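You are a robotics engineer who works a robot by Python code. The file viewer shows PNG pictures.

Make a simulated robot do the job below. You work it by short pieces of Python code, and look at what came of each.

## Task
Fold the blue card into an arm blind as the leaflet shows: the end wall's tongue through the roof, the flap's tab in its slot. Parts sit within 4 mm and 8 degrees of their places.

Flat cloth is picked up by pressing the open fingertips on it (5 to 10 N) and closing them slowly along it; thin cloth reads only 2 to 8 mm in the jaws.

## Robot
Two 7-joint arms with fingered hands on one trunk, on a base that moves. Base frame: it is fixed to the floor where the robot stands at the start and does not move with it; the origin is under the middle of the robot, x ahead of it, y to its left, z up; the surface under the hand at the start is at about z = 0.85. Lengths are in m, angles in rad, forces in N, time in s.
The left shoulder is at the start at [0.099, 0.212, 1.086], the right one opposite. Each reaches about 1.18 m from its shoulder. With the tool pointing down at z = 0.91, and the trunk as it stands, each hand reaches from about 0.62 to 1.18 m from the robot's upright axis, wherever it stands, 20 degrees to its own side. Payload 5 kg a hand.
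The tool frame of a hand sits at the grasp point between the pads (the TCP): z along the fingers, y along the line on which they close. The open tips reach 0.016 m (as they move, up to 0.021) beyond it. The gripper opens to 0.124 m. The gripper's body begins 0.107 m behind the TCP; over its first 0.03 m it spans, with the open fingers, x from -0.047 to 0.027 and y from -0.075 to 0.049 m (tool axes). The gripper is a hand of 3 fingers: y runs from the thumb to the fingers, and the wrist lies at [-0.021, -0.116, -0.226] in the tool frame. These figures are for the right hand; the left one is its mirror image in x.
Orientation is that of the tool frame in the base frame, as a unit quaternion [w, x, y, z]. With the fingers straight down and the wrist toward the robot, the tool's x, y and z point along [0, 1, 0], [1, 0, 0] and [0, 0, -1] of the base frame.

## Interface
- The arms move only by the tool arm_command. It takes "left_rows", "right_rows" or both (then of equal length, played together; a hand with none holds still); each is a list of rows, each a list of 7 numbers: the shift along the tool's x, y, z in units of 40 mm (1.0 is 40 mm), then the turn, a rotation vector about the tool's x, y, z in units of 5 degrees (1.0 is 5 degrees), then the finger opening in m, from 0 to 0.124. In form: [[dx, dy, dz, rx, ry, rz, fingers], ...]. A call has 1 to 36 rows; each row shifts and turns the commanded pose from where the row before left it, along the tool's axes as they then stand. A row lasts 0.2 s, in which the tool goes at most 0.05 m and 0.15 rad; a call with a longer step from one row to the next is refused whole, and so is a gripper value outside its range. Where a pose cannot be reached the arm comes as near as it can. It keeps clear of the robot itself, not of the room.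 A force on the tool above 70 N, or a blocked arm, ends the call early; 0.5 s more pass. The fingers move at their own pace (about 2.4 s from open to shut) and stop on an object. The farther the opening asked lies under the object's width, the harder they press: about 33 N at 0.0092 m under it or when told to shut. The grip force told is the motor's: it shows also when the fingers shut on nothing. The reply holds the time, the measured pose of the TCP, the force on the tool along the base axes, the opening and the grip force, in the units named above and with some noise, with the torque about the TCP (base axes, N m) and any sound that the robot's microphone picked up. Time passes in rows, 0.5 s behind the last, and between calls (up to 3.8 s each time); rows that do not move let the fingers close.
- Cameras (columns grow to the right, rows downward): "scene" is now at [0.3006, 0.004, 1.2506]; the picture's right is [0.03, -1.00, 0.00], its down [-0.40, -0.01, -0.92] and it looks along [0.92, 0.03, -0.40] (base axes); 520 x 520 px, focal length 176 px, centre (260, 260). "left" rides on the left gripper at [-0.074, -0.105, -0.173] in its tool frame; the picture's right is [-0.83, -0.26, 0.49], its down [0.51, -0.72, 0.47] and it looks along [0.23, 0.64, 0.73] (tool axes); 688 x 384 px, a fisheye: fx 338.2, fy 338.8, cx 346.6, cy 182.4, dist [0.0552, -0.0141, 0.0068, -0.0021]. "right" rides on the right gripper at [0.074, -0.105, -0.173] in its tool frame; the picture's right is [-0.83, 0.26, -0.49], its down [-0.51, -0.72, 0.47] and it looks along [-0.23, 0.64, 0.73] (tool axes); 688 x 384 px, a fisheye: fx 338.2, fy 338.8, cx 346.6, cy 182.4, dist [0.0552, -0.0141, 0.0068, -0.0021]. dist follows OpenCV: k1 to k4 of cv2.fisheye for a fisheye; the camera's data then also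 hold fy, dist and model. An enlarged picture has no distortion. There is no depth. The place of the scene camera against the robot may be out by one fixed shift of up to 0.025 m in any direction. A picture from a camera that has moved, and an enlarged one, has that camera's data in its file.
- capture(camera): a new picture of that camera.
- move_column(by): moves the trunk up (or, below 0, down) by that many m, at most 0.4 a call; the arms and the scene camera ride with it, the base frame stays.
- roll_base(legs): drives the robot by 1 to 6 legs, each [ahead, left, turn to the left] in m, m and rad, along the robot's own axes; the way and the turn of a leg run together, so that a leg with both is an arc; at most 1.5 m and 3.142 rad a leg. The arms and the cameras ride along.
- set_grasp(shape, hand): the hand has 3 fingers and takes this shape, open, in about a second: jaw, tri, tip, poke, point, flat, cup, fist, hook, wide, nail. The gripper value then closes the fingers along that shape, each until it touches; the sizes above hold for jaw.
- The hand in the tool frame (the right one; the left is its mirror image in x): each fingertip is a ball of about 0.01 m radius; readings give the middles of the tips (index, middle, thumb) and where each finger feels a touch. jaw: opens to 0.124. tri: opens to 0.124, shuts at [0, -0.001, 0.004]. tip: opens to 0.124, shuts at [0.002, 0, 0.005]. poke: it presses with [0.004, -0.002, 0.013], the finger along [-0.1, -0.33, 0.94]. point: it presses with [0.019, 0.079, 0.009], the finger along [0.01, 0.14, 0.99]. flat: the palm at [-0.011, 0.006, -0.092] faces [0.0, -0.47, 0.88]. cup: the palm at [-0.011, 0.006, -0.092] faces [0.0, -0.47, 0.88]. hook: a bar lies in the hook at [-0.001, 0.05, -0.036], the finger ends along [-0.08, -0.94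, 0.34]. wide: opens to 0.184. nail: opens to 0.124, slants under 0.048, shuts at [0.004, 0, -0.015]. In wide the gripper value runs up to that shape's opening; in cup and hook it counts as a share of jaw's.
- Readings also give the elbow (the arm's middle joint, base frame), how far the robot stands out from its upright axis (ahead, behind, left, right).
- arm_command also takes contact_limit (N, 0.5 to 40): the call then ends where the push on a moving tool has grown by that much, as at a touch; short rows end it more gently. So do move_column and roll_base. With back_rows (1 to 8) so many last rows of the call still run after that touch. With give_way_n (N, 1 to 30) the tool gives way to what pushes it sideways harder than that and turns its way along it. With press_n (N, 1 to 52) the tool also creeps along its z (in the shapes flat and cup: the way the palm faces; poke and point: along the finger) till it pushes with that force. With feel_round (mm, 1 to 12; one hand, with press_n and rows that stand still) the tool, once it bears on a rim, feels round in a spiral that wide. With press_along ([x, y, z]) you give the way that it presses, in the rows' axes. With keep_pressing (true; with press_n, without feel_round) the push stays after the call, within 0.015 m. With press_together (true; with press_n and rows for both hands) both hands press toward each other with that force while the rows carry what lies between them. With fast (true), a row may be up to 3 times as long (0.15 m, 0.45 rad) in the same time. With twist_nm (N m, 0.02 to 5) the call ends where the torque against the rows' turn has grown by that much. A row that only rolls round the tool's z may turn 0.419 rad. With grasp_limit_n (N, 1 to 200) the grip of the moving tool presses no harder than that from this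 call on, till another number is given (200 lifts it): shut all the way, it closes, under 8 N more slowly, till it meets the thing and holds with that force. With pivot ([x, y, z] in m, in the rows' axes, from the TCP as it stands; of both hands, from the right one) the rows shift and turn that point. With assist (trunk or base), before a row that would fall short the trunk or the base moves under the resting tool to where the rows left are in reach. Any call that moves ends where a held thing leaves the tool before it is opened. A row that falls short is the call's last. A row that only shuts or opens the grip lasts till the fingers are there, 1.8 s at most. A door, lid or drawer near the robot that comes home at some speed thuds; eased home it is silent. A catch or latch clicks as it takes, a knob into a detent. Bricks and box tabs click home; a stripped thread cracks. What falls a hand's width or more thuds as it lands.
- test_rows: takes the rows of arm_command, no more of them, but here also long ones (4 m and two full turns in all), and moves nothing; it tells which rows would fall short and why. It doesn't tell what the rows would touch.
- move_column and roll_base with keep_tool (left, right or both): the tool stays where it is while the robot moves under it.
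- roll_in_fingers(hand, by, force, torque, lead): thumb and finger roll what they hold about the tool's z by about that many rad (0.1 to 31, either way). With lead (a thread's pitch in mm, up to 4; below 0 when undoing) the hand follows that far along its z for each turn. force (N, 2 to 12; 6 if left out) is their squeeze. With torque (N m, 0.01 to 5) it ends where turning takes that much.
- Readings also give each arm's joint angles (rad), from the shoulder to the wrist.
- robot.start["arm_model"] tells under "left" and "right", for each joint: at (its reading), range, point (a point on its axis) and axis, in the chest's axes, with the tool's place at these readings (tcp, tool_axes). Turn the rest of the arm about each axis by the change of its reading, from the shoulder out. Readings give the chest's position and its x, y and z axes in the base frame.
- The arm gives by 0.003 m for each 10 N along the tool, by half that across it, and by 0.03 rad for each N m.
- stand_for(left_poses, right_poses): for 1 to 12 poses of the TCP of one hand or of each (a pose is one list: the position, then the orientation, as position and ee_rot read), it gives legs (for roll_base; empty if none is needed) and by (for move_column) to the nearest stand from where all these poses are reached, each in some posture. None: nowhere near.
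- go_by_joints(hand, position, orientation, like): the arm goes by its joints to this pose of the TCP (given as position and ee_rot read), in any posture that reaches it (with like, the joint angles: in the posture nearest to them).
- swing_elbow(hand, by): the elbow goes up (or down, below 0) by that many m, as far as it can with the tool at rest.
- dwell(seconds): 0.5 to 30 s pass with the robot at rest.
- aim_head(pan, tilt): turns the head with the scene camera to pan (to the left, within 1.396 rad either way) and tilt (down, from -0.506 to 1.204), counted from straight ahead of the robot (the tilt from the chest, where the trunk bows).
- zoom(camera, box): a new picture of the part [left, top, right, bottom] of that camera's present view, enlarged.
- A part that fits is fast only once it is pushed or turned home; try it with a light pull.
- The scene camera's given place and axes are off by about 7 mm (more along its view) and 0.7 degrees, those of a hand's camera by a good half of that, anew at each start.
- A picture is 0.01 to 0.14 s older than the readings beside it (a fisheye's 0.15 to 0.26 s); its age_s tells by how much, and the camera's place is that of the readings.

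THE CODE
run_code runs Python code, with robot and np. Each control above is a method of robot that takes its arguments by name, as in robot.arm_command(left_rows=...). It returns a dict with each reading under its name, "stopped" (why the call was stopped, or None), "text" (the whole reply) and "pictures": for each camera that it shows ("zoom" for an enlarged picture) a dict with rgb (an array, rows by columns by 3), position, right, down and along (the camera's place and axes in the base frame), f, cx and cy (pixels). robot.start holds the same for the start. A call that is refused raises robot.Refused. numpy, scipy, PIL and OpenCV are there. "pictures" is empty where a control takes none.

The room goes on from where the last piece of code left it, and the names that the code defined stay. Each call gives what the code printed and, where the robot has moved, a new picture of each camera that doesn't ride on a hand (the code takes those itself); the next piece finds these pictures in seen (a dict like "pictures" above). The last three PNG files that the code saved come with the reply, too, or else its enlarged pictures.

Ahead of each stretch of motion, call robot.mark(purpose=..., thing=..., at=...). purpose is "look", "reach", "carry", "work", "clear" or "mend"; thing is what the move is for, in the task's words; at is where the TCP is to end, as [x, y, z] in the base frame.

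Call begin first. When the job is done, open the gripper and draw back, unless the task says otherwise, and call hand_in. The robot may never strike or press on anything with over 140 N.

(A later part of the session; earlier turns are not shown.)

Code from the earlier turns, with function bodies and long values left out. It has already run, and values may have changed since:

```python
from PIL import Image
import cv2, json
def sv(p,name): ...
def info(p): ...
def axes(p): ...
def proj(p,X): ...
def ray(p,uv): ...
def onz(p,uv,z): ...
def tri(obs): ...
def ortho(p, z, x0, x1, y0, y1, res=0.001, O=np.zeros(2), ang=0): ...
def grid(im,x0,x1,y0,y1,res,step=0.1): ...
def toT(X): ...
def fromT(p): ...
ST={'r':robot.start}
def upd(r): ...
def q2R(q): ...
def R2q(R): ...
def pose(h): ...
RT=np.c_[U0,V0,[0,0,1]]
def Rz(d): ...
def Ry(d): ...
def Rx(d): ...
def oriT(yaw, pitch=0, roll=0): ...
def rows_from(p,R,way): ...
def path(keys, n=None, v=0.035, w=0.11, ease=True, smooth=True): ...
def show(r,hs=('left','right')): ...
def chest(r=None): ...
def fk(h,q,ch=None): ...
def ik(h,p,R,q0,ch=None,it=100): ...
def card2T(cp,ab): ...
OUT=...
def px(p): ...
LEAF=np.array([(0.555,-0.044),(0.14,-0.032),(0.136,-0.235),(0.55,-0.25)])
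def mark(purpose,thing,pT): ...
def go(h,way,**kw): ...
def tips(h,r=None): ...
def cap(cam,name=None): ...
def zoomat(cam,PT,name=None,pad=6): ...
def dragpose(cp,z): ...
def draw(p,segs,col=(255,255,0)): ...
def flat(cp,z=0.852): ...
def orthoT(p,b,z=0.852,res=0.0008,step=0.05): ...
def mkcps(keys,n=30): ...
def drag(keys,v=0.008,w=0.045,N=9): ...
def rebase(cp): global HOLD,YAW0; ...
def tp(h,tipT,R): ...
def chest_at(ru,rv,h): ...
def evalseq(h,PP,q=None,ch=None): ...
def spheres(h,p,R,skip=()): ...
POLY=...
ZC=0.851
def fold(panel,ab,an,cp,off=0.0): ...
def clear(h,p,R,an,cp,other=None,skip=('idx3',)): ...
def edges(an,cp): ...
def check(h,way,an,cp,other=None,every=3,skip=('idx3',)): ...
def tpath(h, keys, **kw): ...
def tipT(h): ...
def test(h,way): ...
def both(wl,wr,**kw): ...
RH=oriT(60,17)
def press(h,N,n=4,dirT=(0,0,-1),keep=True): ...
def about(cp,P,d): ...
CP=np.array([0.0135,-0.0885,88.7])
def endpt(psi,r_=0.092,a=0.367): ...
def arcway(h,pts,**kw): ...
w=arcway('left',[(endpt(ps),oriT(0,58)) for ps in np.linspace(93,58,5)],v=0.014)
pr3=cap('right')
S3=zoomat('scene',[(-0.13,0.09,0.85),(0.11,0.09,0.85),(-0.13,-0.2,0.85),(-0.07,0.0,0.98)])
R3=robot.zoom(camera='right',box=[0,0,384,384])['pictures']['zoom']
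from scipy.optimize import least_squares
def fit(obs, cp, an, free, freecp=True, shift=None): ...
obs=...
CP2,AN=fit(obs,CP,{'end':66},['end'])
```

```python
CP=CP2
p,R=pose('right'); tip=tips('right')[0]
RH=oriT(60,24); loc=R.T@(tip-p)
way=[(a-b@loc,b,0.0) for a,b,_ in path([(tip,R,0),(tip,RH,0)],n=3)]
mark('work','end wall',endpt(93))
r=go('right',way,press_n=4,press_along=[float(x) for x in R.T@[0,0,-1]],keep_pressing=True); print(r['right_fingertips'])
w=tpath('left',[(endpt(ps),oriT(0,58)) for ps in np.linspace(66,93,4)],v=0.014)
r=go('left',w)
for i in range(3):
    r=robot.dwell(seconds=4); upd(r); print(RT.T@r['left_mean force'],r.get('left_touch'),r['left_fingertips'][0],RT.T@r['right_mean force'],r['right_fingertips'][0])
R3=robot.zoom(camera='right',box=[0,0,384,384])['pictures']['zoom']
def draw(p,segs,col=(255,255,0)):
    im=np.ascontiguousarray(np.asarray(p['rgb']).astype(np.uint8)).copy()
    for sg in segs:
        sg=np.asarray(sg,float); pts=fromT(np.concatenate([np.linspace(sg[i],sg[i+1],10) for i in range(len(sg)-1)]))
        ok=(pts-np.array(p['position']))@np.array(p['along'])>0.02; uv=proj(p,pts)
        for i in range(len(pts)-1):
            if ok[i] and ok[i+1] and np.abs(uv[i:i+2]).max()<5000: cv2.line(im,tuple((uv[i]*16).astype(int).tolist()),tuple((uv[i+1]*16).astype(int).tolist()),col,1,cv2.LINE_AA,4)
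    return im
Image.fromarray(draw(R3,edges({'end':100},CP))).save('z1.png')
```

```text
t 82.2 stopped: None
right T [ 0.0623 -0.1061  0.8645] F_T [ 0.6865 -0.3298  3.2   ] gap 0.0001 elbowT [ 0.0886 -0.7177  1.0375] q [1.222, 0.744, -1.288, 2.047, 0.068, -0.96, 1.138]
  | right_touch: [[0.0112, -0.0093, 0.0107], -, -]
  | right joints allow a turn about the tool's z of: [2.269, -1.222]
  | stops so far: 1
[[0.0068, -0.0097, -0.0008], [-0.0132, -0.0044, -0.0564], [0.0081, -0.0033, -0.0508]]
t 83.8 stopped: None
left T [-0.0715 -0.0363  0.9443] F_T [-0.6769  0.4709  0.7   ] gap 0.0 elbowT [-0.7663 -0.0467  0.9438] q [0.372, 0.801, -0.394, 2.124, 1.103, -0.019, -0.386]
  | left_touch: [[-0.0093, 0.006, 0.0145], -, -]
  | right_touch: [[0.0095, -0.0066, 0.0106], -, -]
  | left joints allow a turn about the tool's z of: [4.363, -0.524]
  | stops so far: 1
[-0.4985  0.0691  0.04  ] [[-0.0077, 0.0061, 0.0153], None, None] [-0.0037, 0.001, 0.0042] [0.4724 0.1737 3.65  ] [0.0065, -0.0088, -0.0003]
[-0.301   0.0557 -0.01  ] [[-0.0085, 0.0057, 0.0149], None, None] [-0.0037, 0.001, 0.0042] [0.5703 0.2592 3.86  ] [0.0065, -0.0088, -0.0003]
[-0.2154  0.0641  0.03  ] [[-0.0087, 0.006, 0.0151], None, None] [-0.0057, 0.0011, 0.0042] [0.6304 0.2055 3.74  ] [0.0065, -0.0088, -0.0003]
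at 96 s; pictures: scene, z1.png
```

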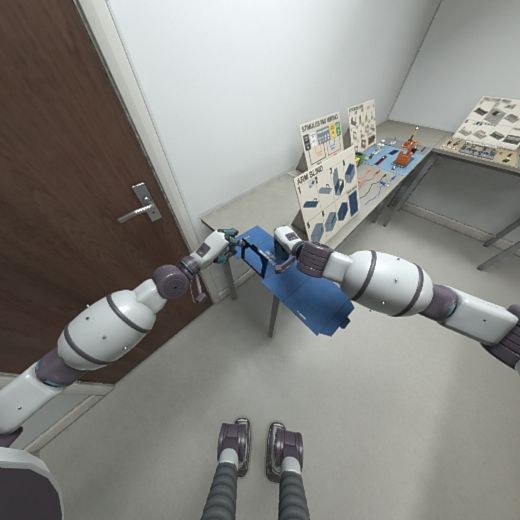

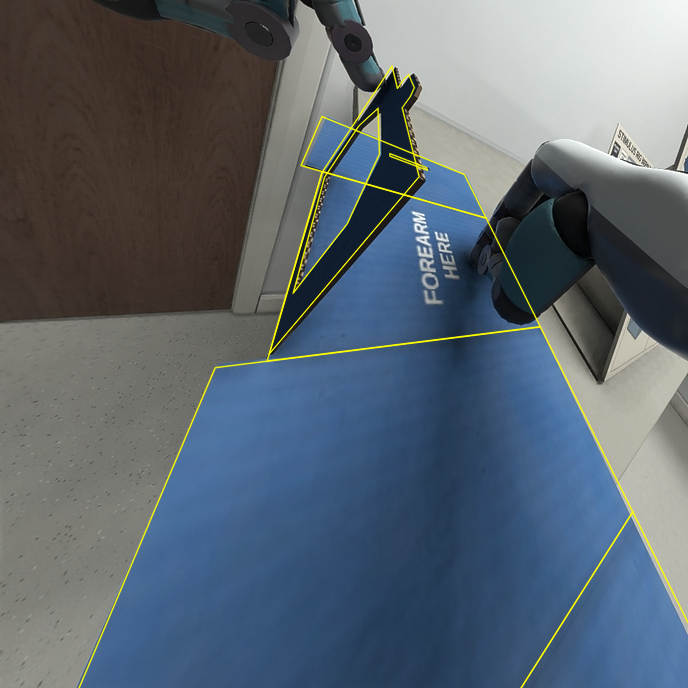

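```python
w=tpath('left',[(endpt(ps),oriT(0,58)) for ps in np.linspace(85,50,4)],v=0.016)
mark('work','end wall',endpt(50))
r=go('left',w)
r=robot.dwell(seconds=2); upd(r); print(RT.T@r['left_mean force'],r.get('left_touch'))
R3=robot.zoom(camera='right',box=[0,0,384,384])['pictures']['zoom']
im=draw(R3,[fold('end',POLY['end']+POLY['end'][:1],{'end':a},CP,0.001) for a in (68,80,90)]); Image.fromarray(im).save('z1.png')
```

```text
t 97.4 stopped: None
left T [-0.1349 -0.0334  0.9232] F_T [-0.4796  0.245  -0.6   ] gap 0.0 elbowT [-0.8244 -0.0111  1.0174] q [0.278, 1.014, -0.45, 2.157, 1.094, 0.197, -0.304]
  | right_touch: [[0.0096, -0.0081, 0.0116], -, -]
  | left joints allow a turn about the tool's z of: [4.014, -0.698]
  | stops so far: 1
[0.0735 0.1439 0.08  ] None
at 99 s; pictures: scene, z1.png
```

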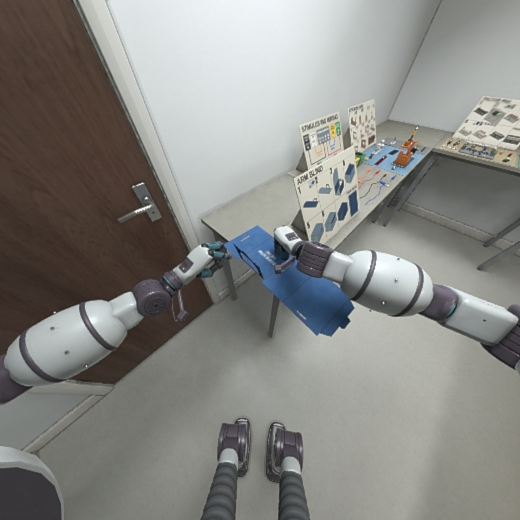

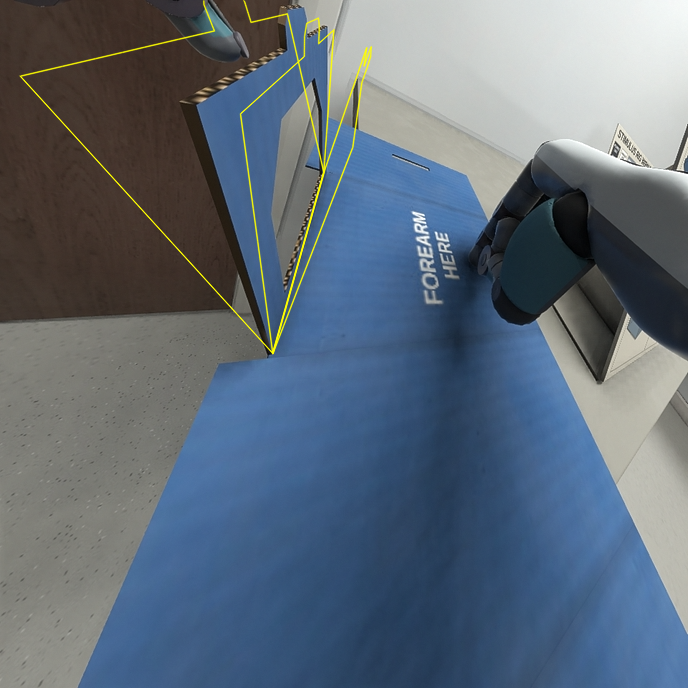

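```python
obs=[(R3,(219,364),'A',(0.245,0.193),0.001),(R3,(467,175),'B',(0.4865,0),0.001),(R3,(273,353),'end',(0.2475,0.179),0.001),(R3,(392,154),'B',(0.4605,0.1205),0.001),(R3,(429,167),'B',(0.4605,0.0715),0.001),
(R3,(197,104),'end',(0.2475,0.281),0.001),(R3,(287,50),'end',(0.301,0.281),0.001),(R3,(326,30),'end',(0.383,0.281),0.001)]
CP,AN=fit(obs,CP,{'end':77},['end'])
w=tpath('left',[(endpt(ps),oriT(0,58)) for ps in np.linspace(62,103,5)],v=0.014)
print(clear('left',*w[-1][:2],{'end':110},CP,other=pose('right')),clear('right',*pose('right'),{'end':110},CP))
mark('work','end wall',endpt(103))
r=go('left',w)
for i in range(3):
    r=robot.dwell(seconds=4); upd(r); print(RT.T@r['left_mean force'])
R3=robot.zoom(camera='right',box=[0,0,384,384])['pictures']['zoom']
im=draw(R3,[fold('end',POLY['end']+POLY['end'][:1],{'end':a},CP,0.001) for a in (110,)]); Image.fromarray(im).save('z0.png')
```

```text
cp [ 0.0095 -0.1003 85.492 ] {'end': 76.7} shift [0. 0. 0.] res mm [0.2 0.8 0.4 0.6 1.3 0.1 0.2 1.4]
{'end': (19, 'idx2')} {'floor': (20, 'th1'), 'A': (21, 'th1'), 'end': (39, 'th1'), 'table': (2, 'idx3')}
t 101.6 stopped: None
left T [-0.0525 -0.0386  0.9407] F_T [ 0.0467 -0.3575 -0.2   ] gap 0.0 elbowT [-0.7468 -0.0549  0.9266] q [0.401, 0.744, -0.394, 2.101, 1.072, -0.068, -0.377]
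  | left_touch: [[-0.0072, 0.0062, 0.015], -, -]
  | right_touch: [[0.0106, -0.0068, 0.0109], -, -]
  | left joints allow a turn about the tool's z of: [4.363, -2.793]
  | stops so far: 1
[-0.413  -0.0288  0.09  ]
[-0.2022  0.0491  0.19  ]
[-0.3123 -0.0073  0.16  ]
at 114 s; pictures: scene, z0.png
```

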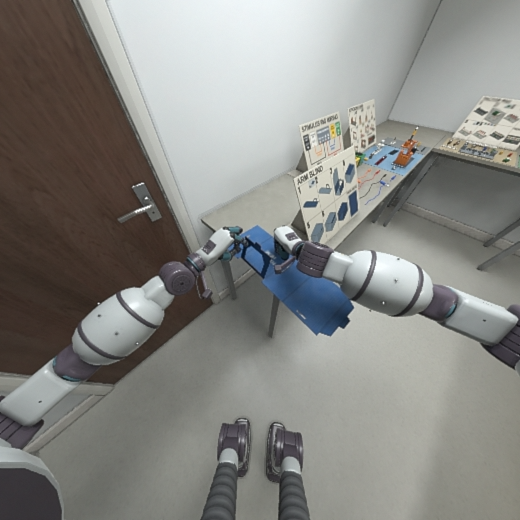

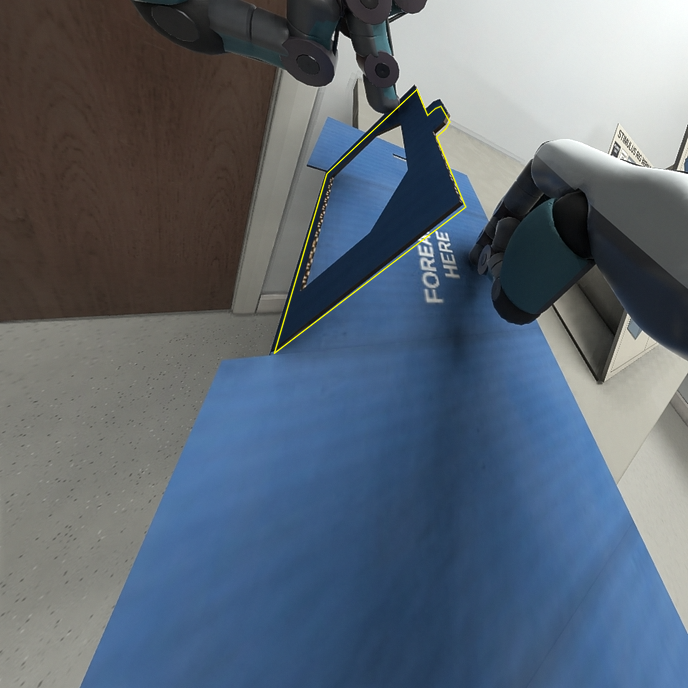

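```python
def Bpt(psi,r_=0.085,b=0.18): return np.r_[card2T(CP,(0.384+r_*np.cos(np.radians(psi)),b)),ZC+r_*np.sin(np.radians(psi))]
RB=oriT(-14,72)
k1=[(endpt(85),oriT(0,58)),(endpt(62,0.092,0.375),oriT(-3,60)),(Bpt(25,0.065,0.228),oriT(-10,68)),(Bpt(-16,0.088,0.208),RB),(Bpt(-17,0.088,0.186),RB)]
w1=tpath('left',k1,v=0.022)
check('left',w1[3:],{'end':86},CP,other=pose('right'),every=1,skip=())
psis=np.linspace(-17,83,11)
w2=arcway('left',[(Bpt(ps,np.interp(ps,[-17,30],[0.088,0.085]),np.interp(ps,[0,50],[0.186,0.170])),oriT(np.interp(ps,[0,83],[-14,-20]),np.interp(ps,[0,83],[72,66]))) for ps in psis],v=0.012)
an=[{'end':87,'B':max(0,ps+8)} for ps in np.linspace(-15,83,len(w2))]
check('left',w2,an,CP,other=pose('right'),every=2); print(clear('right',*pose('right'),{'end':87,'B':92},CP))
test('left',w1+w2)
mark('reach','side wall with the slot',Bpt(-17,0.088,0.186))
r=go('left',w1)
R3=robot.zoom(camera='right',box=[0,0,384,384])['pictures']['zoom']
im=draw(R3,[fold('end',POLY['end']+POLY['end'][:1],{'end':a},CP,0.001) for a in (80,90)]); Image.fromarray(im).save('z0.png')
cap('left','l.png')
```

```text
0 [-0.111 -0.03   0.932] {'end': (24, 'idx3')}
1 [-0.118 -0.015  0.923] {'end': (33, 'idx3')}
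2 [-0.12   0.003  0.91 ] {'end': (44, 'idx3')}
4 [-0.113  0.036  0.882] {'B': (37, 'idx3')}
5 [-0.106  0.044  0.864] {'B': (22, 'idx3')}
6 [-0.1    0.052  0.842] {'B': (12, 'idx3'), 'table': (41, 'idx3')}
7 [-0.092  0.06   0.828] {'B': (14, 'idx3'), 'table': (33, 'idx3')}
8 [-0.078  0.062  0.826] {'B': (8, 'idx3'), 'table': (20, 'idx3')}
9 [-0.068  0.06   0.825] {'B': (0, 'idx2'), 'table': (10, 'idx3')}
0 [-0.068  0.061  0.83 ] {'B': (-1, 'idx2'), 'table': (10, 'idx3')}
2 [-0.067  0.062  0.851] {'B': (0, 'idx2'), 'table': (9, 'idx3')}
4 [-0.063  0.059  0.872] {'B': (-3, 'idx2'), 'table': (20, 'idx3')}
6 [-0.059  0.05   0.892] {'B': (-7, 'idx2'), 'table': (37, 'idx3')}
8 [-0.056  0.036  0.909] {'B': (-9, 'idx2')}
10 [-0.055  0.019  0.923] {'B': (-11, 'idx2'), 'end': (36, 'idx2')}
12 [-0.056 -0.001  0.932] {'B': (-7, 'idx2'), 'end': (16, 'idx2')}
14 [-0.057 -0.015  0.935] {'B': (3, 'idx2'), 'end': (3, 'idx2')}
{'floor': (21, 'th1'), 'A': (23, 'th1'), 'table': (3, 'idx3')}
['every row is in reach', 'left fingertips at the last pose, as now bent (base frame): [[0.596, 0.177, 0.929], [0.588, 0.229, 0.955], [0.573, 0.214, 0.953]]']
t 116.8 stopped: None
left T [-0.0706  0.0678  0.8249] F_T [0.2355 0.3385 0.9   ] gap 0.0 elbowT [-0.6771  0.0564  1.0079] q [0.848, 0.915, -1.044, 1.445, 0.476, 0.908, 0.461]
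  | right_touch: [[0.0095, -0.0033, 0.0136], -, -]
  | left joints allow a turn about the tool's z of: [3.84, -1.047]
  | stops so far: 1
at 117 s; pictures: scene, z0.png, l.png
```

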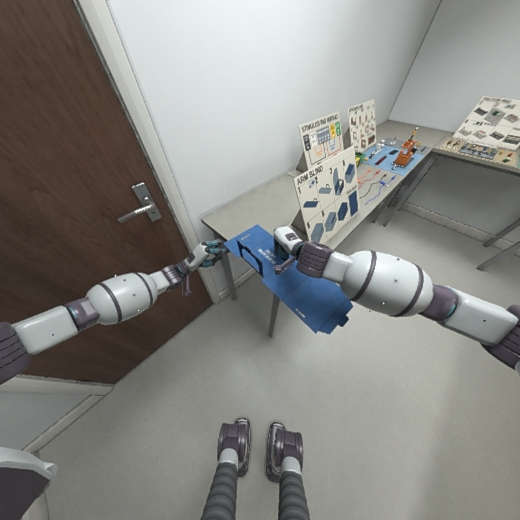

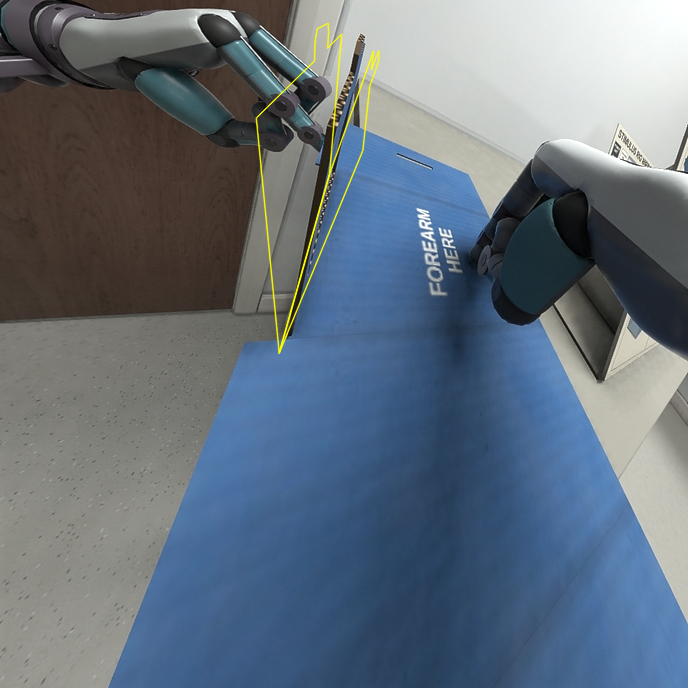

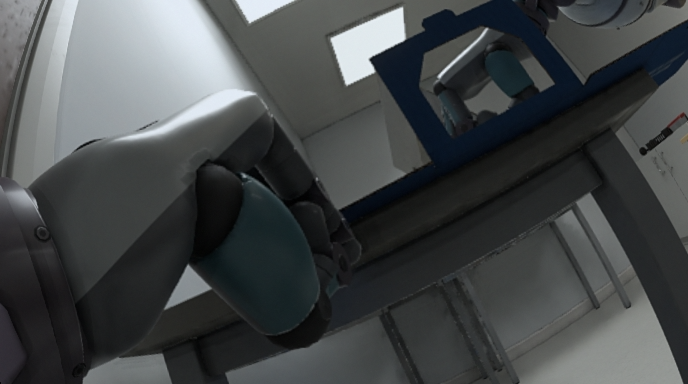

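```python
print(ST['r']['right_fingertips'][0],toT(tips('right'))[0],ST['r']['left_fingertips'][0])
obs=[(R3,(244,342),'A',(0.245,0.193),0.001),(R3,(467,173),'B',(0.4865,0),0.001),(R3,(293,337),'end',(0.2475,0.179),0.001),(R3,(398,153),'B',(0.4605,0.1205),0.001),(R3,(433,166),'B',(0.4605,0.0715),0.001),
(R3,(339,124),'end',(0.2475,0.281),0.001)]
CP,AN=fit(obs,CP,{'end':86},['end'])
Image.fromarray(draw(R3,edges(AN,CP))).save('z0.png')
S3=zoomat('scene',[(-0.13,0.09,0.85),(0.11,0.09,0.85),(-0.13,-0.2,0.85),(-0.07,0.0,0.98)]); sv(S3,'z1.png')
```

```text
[0.0064, -0.0065, 0.0009] [ 0.0519 -0.1085  0.8616] [-0.0048, 0.0003, 0.0039]
cp [ 0.0138 -0.0932 85.5741] {'end': 84.7} shift [0. 0. 0.] res mm [0.7 2.1 1.4 1.7 1.9 0.8]
at 117 s; pictures: z0.png, z1.png
```

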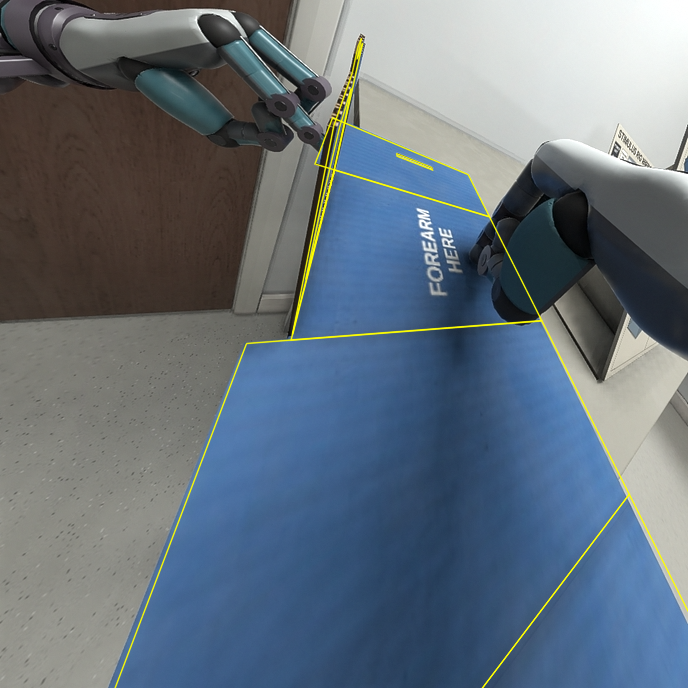

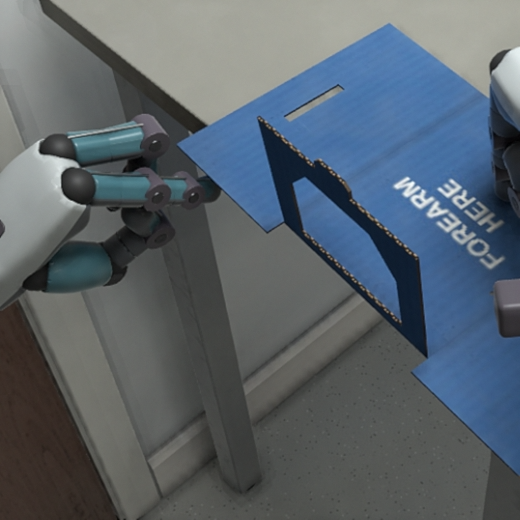

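```python
psis=np.linspace(-10,82,10)
ks=[(Bpt(ps,np.interp(ps,[-10,30],[0.083,0.083]),np.interp(ps,[-10,10,50],[0.185,0.182,0.172])),oriT(np.interp(ps,[0,83],[-14,-22]),np.interp(ps,[0,83],[72,66]))) for ps in psis]
w2=tpath('left',ks,v=0.011)
check('left',w2[:5],{'end':85,'B':30},CP,every=1,skip=())
mark('work','side wall with the slot',ks[-1][0])
r=go('left',w2); 
r=robot.dwell(seconds=1.5); upd(r); print(RT.T@r['left_mean force'],r.get('left_touch'),RT.T@r['right_mean force'],toT(tips('left'))[0])
R3=robot.zoom(camera='right',box=[0,0,384,384])['pictures']['zoom']
Image.fromarray(draw(R3,edges({'end':85,'B':90},CP))).save('z0.png')
S3=zoomat('scene',[(-0.13,0.05,0.85),(0.11,0.05,0.85),(-0.13,-0.2,0.85),(-0.07,0.0,0.98)]); sv(S3,'z1.png')
L3=zoomat('left',[(-0.08,0.0,0.84),(-0.08,-0.18,0.84),(-0.08,-0.18,0.97),(-0.07,0.0,0.97)]); sv(L3,'z2.png')
```

```text
0 [-0.065  0.063  0.829] {'B': (27, 'mid1'), 'table': (7, 'idx3')}
1 [-0.063  0.065  0.838] {'B': (21, 'mid1'), 'table': (4, 'idx3')}
2 [-0.061  0.066  0.849] {'B': (15, 'idx2'), 'table': (3, 'idx3')}
3 [-0.061  0.065  0.859] {'B': (7, 'idx2'), 'table': (8, 'idx3')}
4 [-0.059  0.063  0.87 ] {'B': (-2, 'idx2'), 'table': (16, 'idx3')}
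t 120.3 stopped: None
left T [-0.0552 -0.0013  0.9349] F_T [-0.2822  0.019  -0.3   ] gap 0.0 elbowT [-0.6972  0.089   1.0718] q [0.977, 1.051, -1.089, 1.772, 0.431, 0.641, 0.588]
  | left_touch: [[-0.0129, 0.0018, 0.0059], -, -]
  | right_touch: [[0.0082, -0.0014, 0.0131], -, -]
  | left joints allow a turn about the tool's z of: [4.189, -0.698]
  | stops so far: 1
[-0.325   0.6456  0.01  ] [[-0.0137, 0.0033, 0.006], None, None] [ 0.3836 -0.3023  3.55  ] [-0.0532 -0.0058  0.9342]
at 122 s; pictures: scene, z0.png, z1.png, z2.png
```

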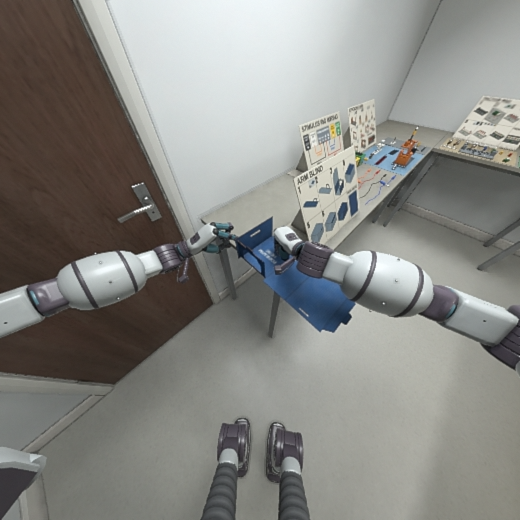

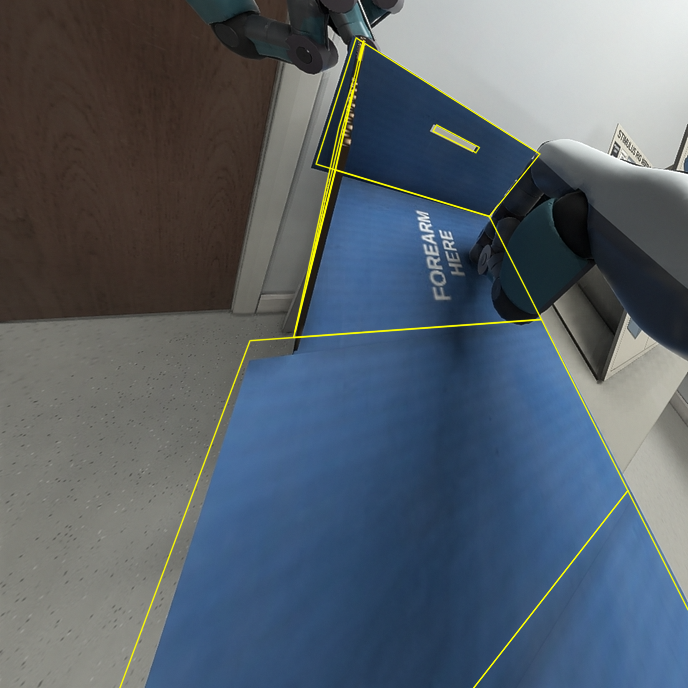

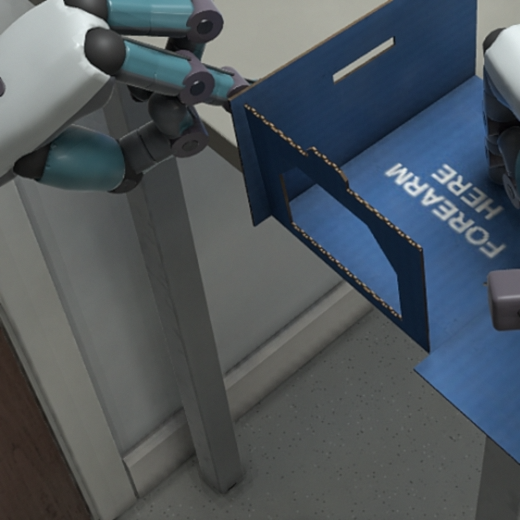

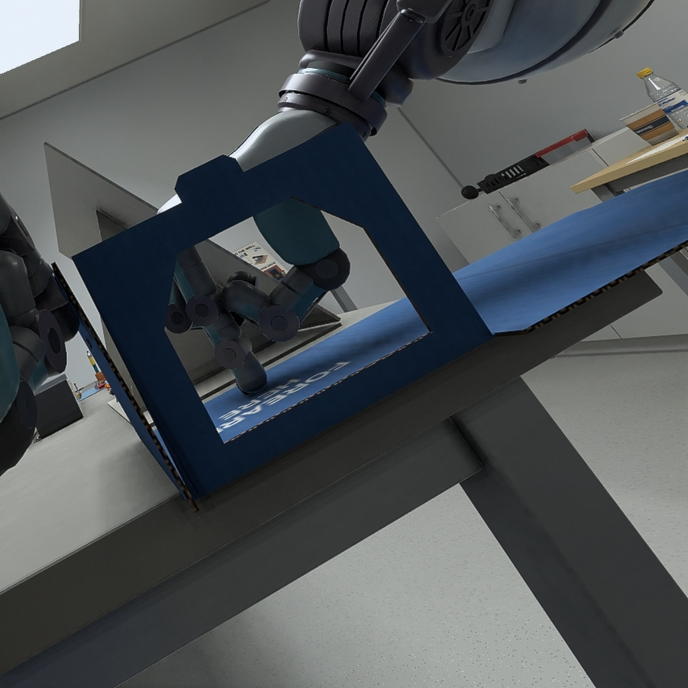

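```python
obs=[(R3,(249,360),'A',(0.245,0.193),0.001),(R3,(296,352),'end',(0.2475,0.179),0.0),(R3,(490,215),'B',(0.384,0),0.001),(R3,(310,168),'B',(0.384,0.193),0.001),(R3,(433,124),'B',(0.4605,0.1205),0.001),(R3,(479,146),'B',(0.4605,0.0715),0.001),
(L3,(351,123),'end',(0.2475,0.281),-0.001),(L3,(73,258),'end',(0.383,0.281),-0.001),(L3,(54,264),'B',(0.4865,0.193),0),(L3,(197,511),'B',(0.384,0.193),0),(L3,(492,334),'end',(0.2475,0.179),-0.001),(L3,(223,442),'end',(0.362,0.19),0),(L3,(431,332),'end',(0.268,0.19),0)]
CP,AN=fit(obs,CP,{'end':85,'B':88},['end','B'],shift=[L3])
t0=tipT('left'); p,R=pose('left')
w=tpath('left',[(t0+[0,-0.009,0],R)],n=5,ease=False)
mark('work','side wall with the slot',t0+[0,-0.009,0])
r=go('left',w)
r=robot.dwell(seconds=2); upd(r); print(RT.T@r['left_mean force'],r.get('left_touch'),RT.T@r['right_mean force'],toT(tips('left'))[0])
R4=robot.zoom(camera='right',box=[0,0,384,384])['pictures']['zoom']
Image.fromarray(draw(R4,edges(AN,CP))).save('z0.png')
L4=zoomat('left',[(-0.08,0.0,0.84),(-0.08,-0.18,0.84),(-0.08,-0.18,0.97),(-0.07,0.0,0.97)]); sv(L4,'z2.png')
S4=zoomat('scene',[(-0.1,0.02,0.85),(0.02,0.02,0.85),(-0.1,-0.17,0.85),(-0.07,0.0,0.98)]); sv(S4,'z1.png')
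```

```text
cp [ 0.0137 -0.0981 87.3964] {'end': 83.6, 'B': 86.2} shift [0.0064 0.0026 0.0012] res mm [0.5 1.2 3.3 0.6 1.1 1.7 1.2 0.4 0.4 0.8 0.8 1.5 0.7]
t 123.4 stopped: None
left T [-0.0563 -0.0096  0.9348] F_T [-1.1002  0.4995  0.2   ] gap 0.0 elbowT [-0.7002  0.09    1.0683] q [0.967, 1.049, -1.084, 1.785, 0.436, 0.628, 0.574]
  | left_touch: [[-0.0122, 0.0024, 0.0066], -, -]
  | right_touch: [[0.0053, -0.0002, 0.0125], -, -]
  | left joints allow a turn about the tool's z of: [4.189, -0.698]
  | stops so far: 1
[-0.3774  0.9184  0.07  ] [[-0.0132, 0.0026, 0.0072], None, None] [-0.72   -1.6382  4.03  ] [-0.0539 -0.0144  0.9342]
at 125 s; pictures: scene, z0.png, z2.png, z1.png
```

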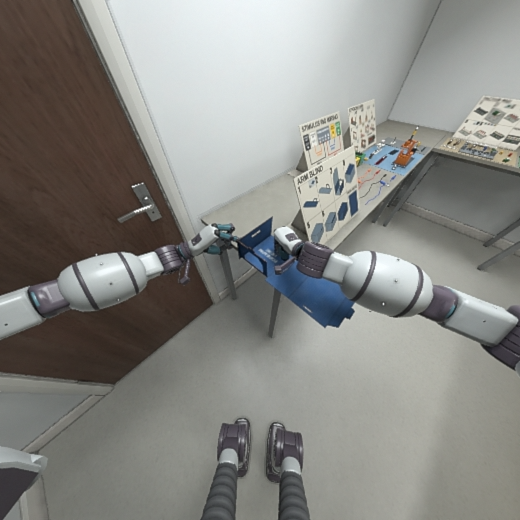

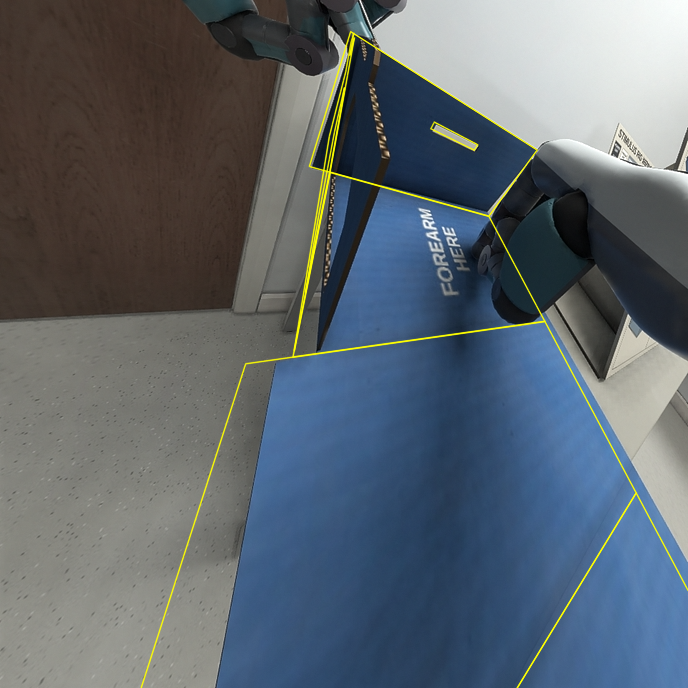

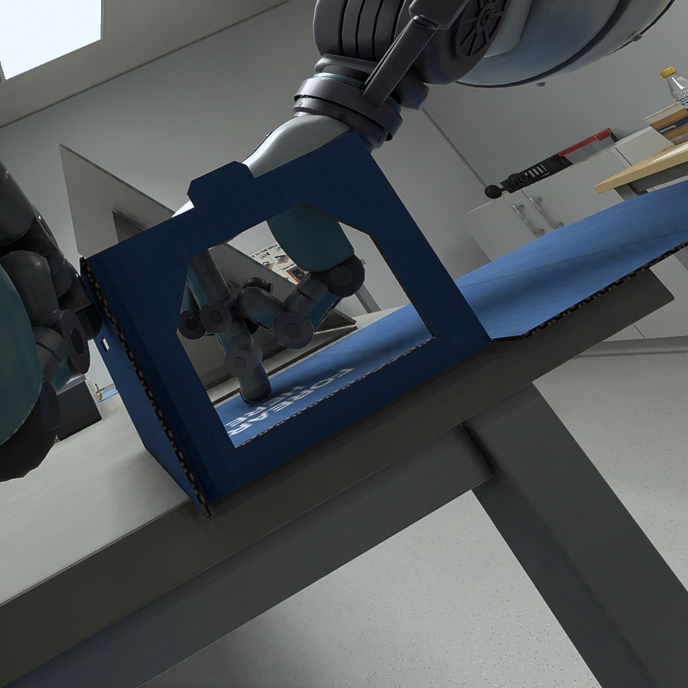

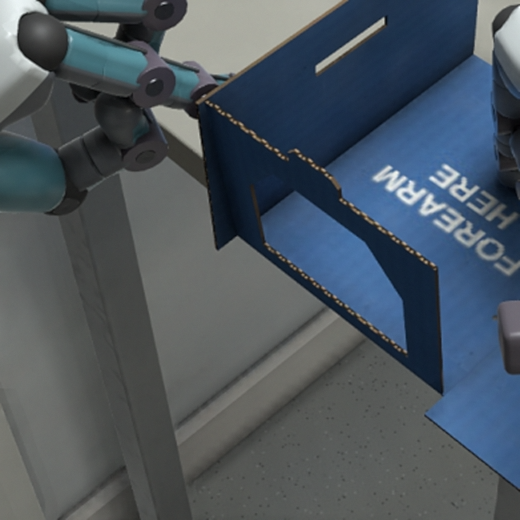

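```python
for i in range(2):
    r=robot.dwell(seconds=10); upd(r); print(RT.T@r['left_mean force'],RT.T@r['right_mean force'])
R4=robot.zoom(camera='right',box=[0,0,384,384])['pictures']['zoom']; sv(R4,'z0.png')
L4=zoomat('left',[(-0.08,0.0,0.84),(-0.08,-0.18,0.84),(-0.08,-0.18,0.97),(-0.07,0.0,0.97)]); sv(L4,'z2.png')
```

```text
[-0.137   0.3849 -0.08  ] [0.2674 0.2867 4.43  ]
[-0.1484  0.3218 -0.07  ] [0.322 0.361 4.23 ]
at 145 s; pictures: scene, z0.png, z2.png
```

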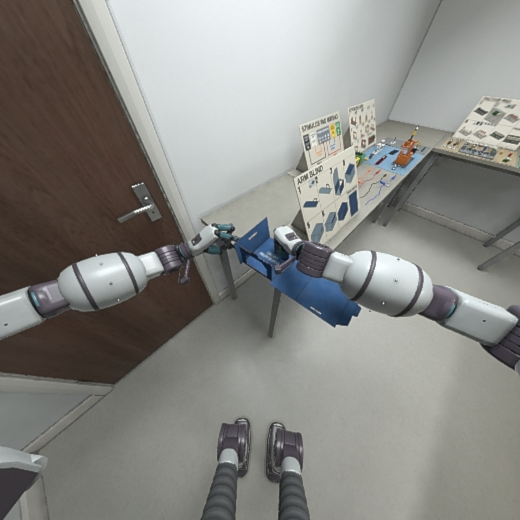

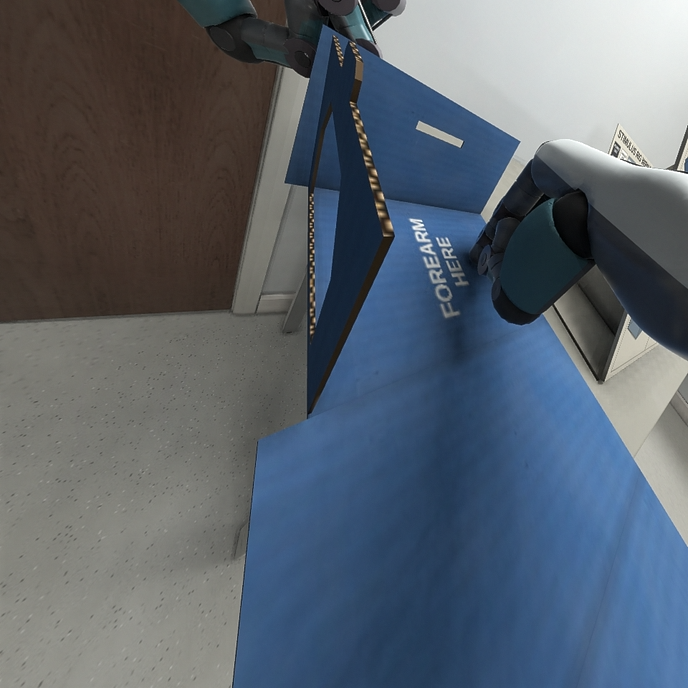

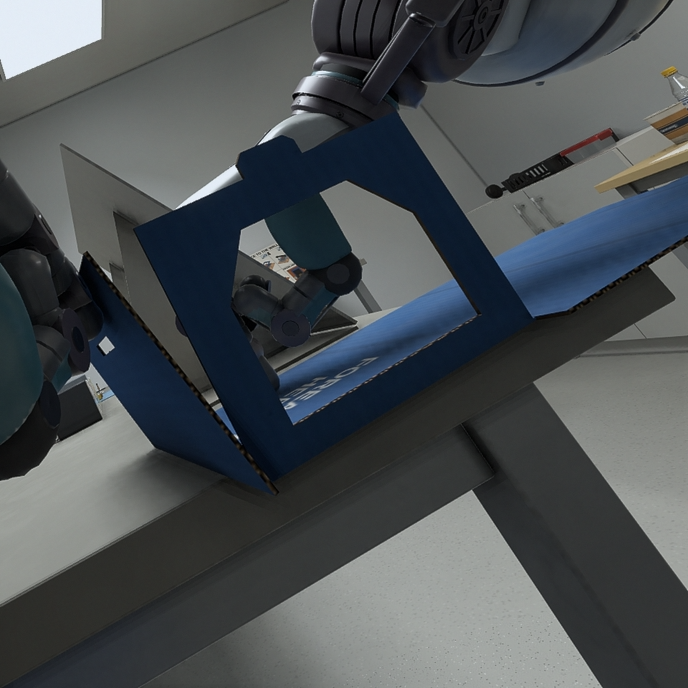

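```python
obs=[(R4,(258,441),'A',(0.245,0.193),0.001),(R4,(310,417),'end',(0.2475,0.179),0.0),(R4,(482,213),'B',(0.384,0),0.001),(R4,(285,183),'B',(0.384,0.193),0.0),(R4,(418,121),'B',(0.4605,0.1205),0.001),(R4,(463,141),'B',(0.4605,0.0715),0.001),(R4,(520,141),'B',(0.4865,0),0.001),(R4,(325,26),'B',(0.4865,0.193),0.001),(R4,(389,236),'end',(0.2475,0.281),0.0),
(L4,(395,111),'end',(0.2475,0.281),-0.001),(L4,(133,229),'end',(0.383,0.281),-0.001),(L4,(86,253),'B',(0.4865,0.193),0),(L4,(275,493),'B',(0.384,0.193),0),(L4,(534,318),'end',(0.2475,0.179),-0.001),(L4,(294,423),'end',(0.362,0.19),0),(L4,(481,313),'end',(0.268,0.19),0)]
CP,AN=fit(obs,CP,{'end':85,'B':80},['end','B'],shift=[L4])
o=card2T(CP,OUT); print([round(-cv2.pointPolygonTest((o*1000).astype(np.float32),tuple((l*1000).tolist()),True),1) for l in LEAF])
print(toT(onz(R4,(601,382),0.852)))
Image.fromarray(draw(R4,edges(AN,CP))).save('z0.png')
Image.fromarray(orthoT(R4,(-0.12,0.2,-0.35,0.1),res=0.0005)).save('o2.png')
print(ST['r']['right_fingertips'][0],toT(tips('right'))[0],ST['r']['right_touch'])
```

```text
cp [ 0.0119 -0.109  95.6085] {'end': 84.7, 'B': 77.6} shift [0.0031 0.0031 0.0013] res mm [0.6 1.9 3.2 0.5 1.  1.  0.9 1.5 0.3 0.4 0.6 1.1 1.5 0.3 0.9 1. ]
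[450.3, 38.5, 14.6, 425.2]
[ 0.1394 -0.2266  0.852 ]
[0.0062, -0.006, 0.0006] [ 0.0526 -0.107   0.8623] [[0.0103, -0.004, 0.0121], None, None]
at 145 s; pictures: z0.png, o2.png
```

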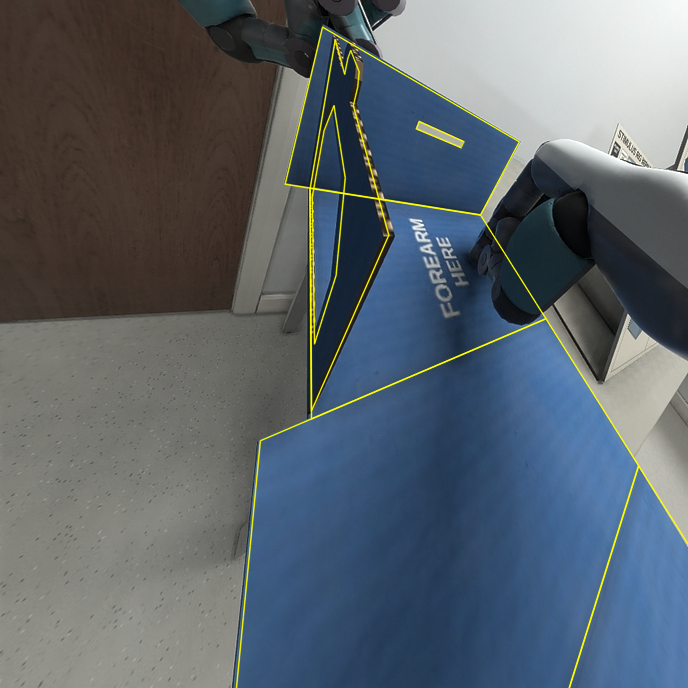

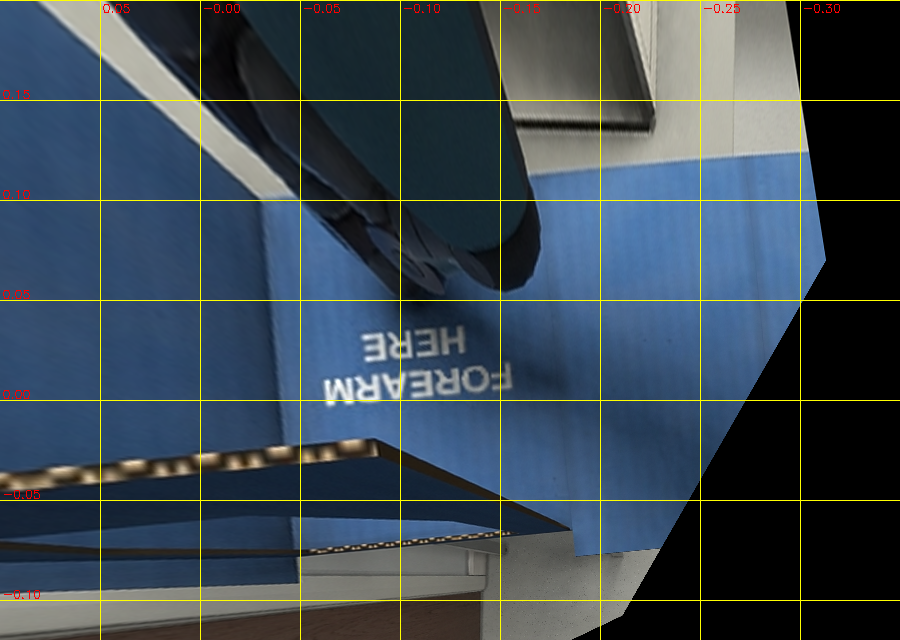

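```python
RF=oriT(-5,22)
k1=[(Bpt(58,0.085,0.175),oriT(-20,62)),(Bpt(70,0.128,0.185),oriT(-12,42)),(np.r_[card2T(CP,(0.352,0.170)),0.978],RF),(np.r_[card2T(CP,(0.348,0.168)),0.948],RF)]
w1=tpath('left',k1,v=0.02,w=0.11)
check('left',w1,{'end':85,'B':68},CP,other=pose('right'),every=1,skip=())
psis=np.linspace(96,-11,11)
ks=[(k1[-1][0],RF)]+[(endpt(ps,np.interp(ps,[-11,96],[0.094,0.092]),0.347),oriT(np.interp(ps,[-11,96],[3,-5]),np.interp(ps,[-11,96],[32,22]))) for ps in psis]
w2=arcway('left',ks,v=0.015)
print('arc',len(w1),len(w2))
an=[{'end':min(85,ps-7),'B':68} for ps in np.linspace(96,-11,len(w2))]
check('left',w2,an,CP,other=pose('right'),every=2)
test('left',w1+w2)
```

```text
0 [-0.063 -0.011  0.929] {'B': (-8, 'idx3'), 'end': (32, 'idx2')}
1 [-0.076 -0.003  0.923] {'B': (-1, 'idx2'), 'end': (38, 'idx3')}
2 [-0.08  -0.003  0.929] {'B': (-1, 'idx3'), 'end': (37, 'idx3')}
3 [-0.083 -0.003  0.946] {'B': (-3, 'idx3'), 'end': (37, 'idx3')}
4 [-0.085 -0.004  0.964] {'B': (11, 'idx3'), 'end': (39, 'idx3')}
5 [-0.088 -0.006  0.972] {'B': (18, 'idx3'), 'end': (40, 'idx3')}
6 [-0.084 -0.023  0.975] {'B': (22, 'idx3'), 'end': (28, 'idx3')}
7 [-0.076 -0.048  0.977] {'B': (39, 'idx3'), 'end': (20, 'idx3')}
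8 [-0.068 -0.071  0.978] {'end': (24, 'idx3')}
9 [-0.064 -0.08   0.977] {'end': (25, 'idx3')}
10 [-0.063 -0.082  0.96 ] {'end': (16, 'idx3')}
11 [-0.062 -0.083  0.948] {'end': (14, 'idx3')}
arc 12 14
0 [-0.064 -0.084  0.942] {'end': (15, 'idx2')}
2 [-0.091 -0.086  0.942] {'end': (14, 'idx2')}
4 [-0.117 -0.089  0.933] {'end': (16, 'idx2')}
6 [-0.14  -0.091  0.916] {'end': (17, 'idx2')}
8 [-0.156 -0.093  0.893] {'end': (17, 'idx2')}
10 [-0.165 -0.094  0.866] {'end': (17, 'idx2')}
12 [-0.166 -0.094  0.839] {'end': (18, 'idx2')}
13 [-0.165 -0.094  0.833] {'end': (24, 'idx2')}
['every row is in reach', 'left fingertips at the last pose, as now bent (base frame): [[0.465, 0.183, 0.833], [0.448, 0.219, 0.882], [0.437, 0.2, 0.877]]']
at 145 s; pictures: scene
```

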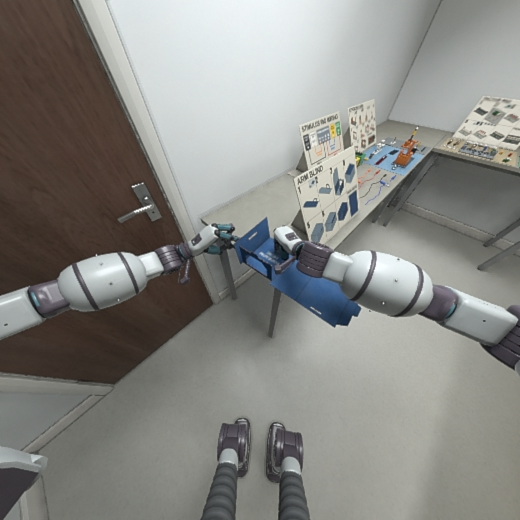

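```python
k1=[(Bpt(51,0.087,0.18),oriT(-20,62)),(Bpt(64,0.13,0.185),oriT(-12,44)),(np.r_[card2T(CP,(0.355,0.170)),0.978],RF),(np.r_[card2T(CP,(0.348,0.168)),0.95],RF)]
w1=tpath('left',k1,v=0.022,w=0.12)
ks[0]=(k1[-1][0],RF); w2=arcway('left',ks,v=0.015)
check('left',w1[:6],{'end':85,'B':66},CP,every=1,skip=())
mark('mend','end wall',ks[-1][0])
r=go('left',w1+w2+[w2[-1]]*6); print(RT.T@r['left_mean force'])
R4=robot.zoom(camera='right',box=[0,0,384,384])['pictures']['zoom']
Image.fromarray(draw(R4,edges({'end':-17,'B':68},CP))).save('z0.png')
S4=zoomat('scene',[(-0.2,0.05,0.85),(0.11,0.05,0.85),(-0.2,-0.2,0.82),(-0.07,0.0,0.98)]); sv(S4,'z1.png')
```

```text
0 [-0.063 -0.009  0.928] {'B': (-9, 'idx3'), 'end': (34, 'idx2')}
1 [-0.078  0.003  0.92 ] {'B': (2, 'idx2'), 'end': (43, 'idx3')}
2 [-0.084  0.007  0.92 ] {'B': (6, 'idx2')}
3 [-0.086  0.008  0.938] {'B': (5, 'idx3')}
4 [-0.088  0.009  0.96 ] {'B': (13, 'idx3')}
5 [-0.088  0.007  0.969] {'B': (20, 'idx3')}
t 152.0 stopped: None
left T [-0.1699 -0.0881  0.8368] F_T [ 0.0467 -0.3575 -0.8   ] gap 0.0 elbowT [-0.7722  0.0852  1.1171] q [0.857, 1.222, -1.241, 2.295, -0.518, -0.492, 1.496]
  | left_mean force: [-0.08, 0.03, -0.07]
  | right_mean force: [0.53, -0.27, 4.5]
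  | right_touch: [[0.0099, -0.0093, 0.0106], -, -]
  | left joints allow a turn about the tool's z of: [4.712, -2.094]
  | stops so far: 1
[-0.08 -0.03 -0.07]
at 152 s; pictures: scene, z0.png, z1.png
```

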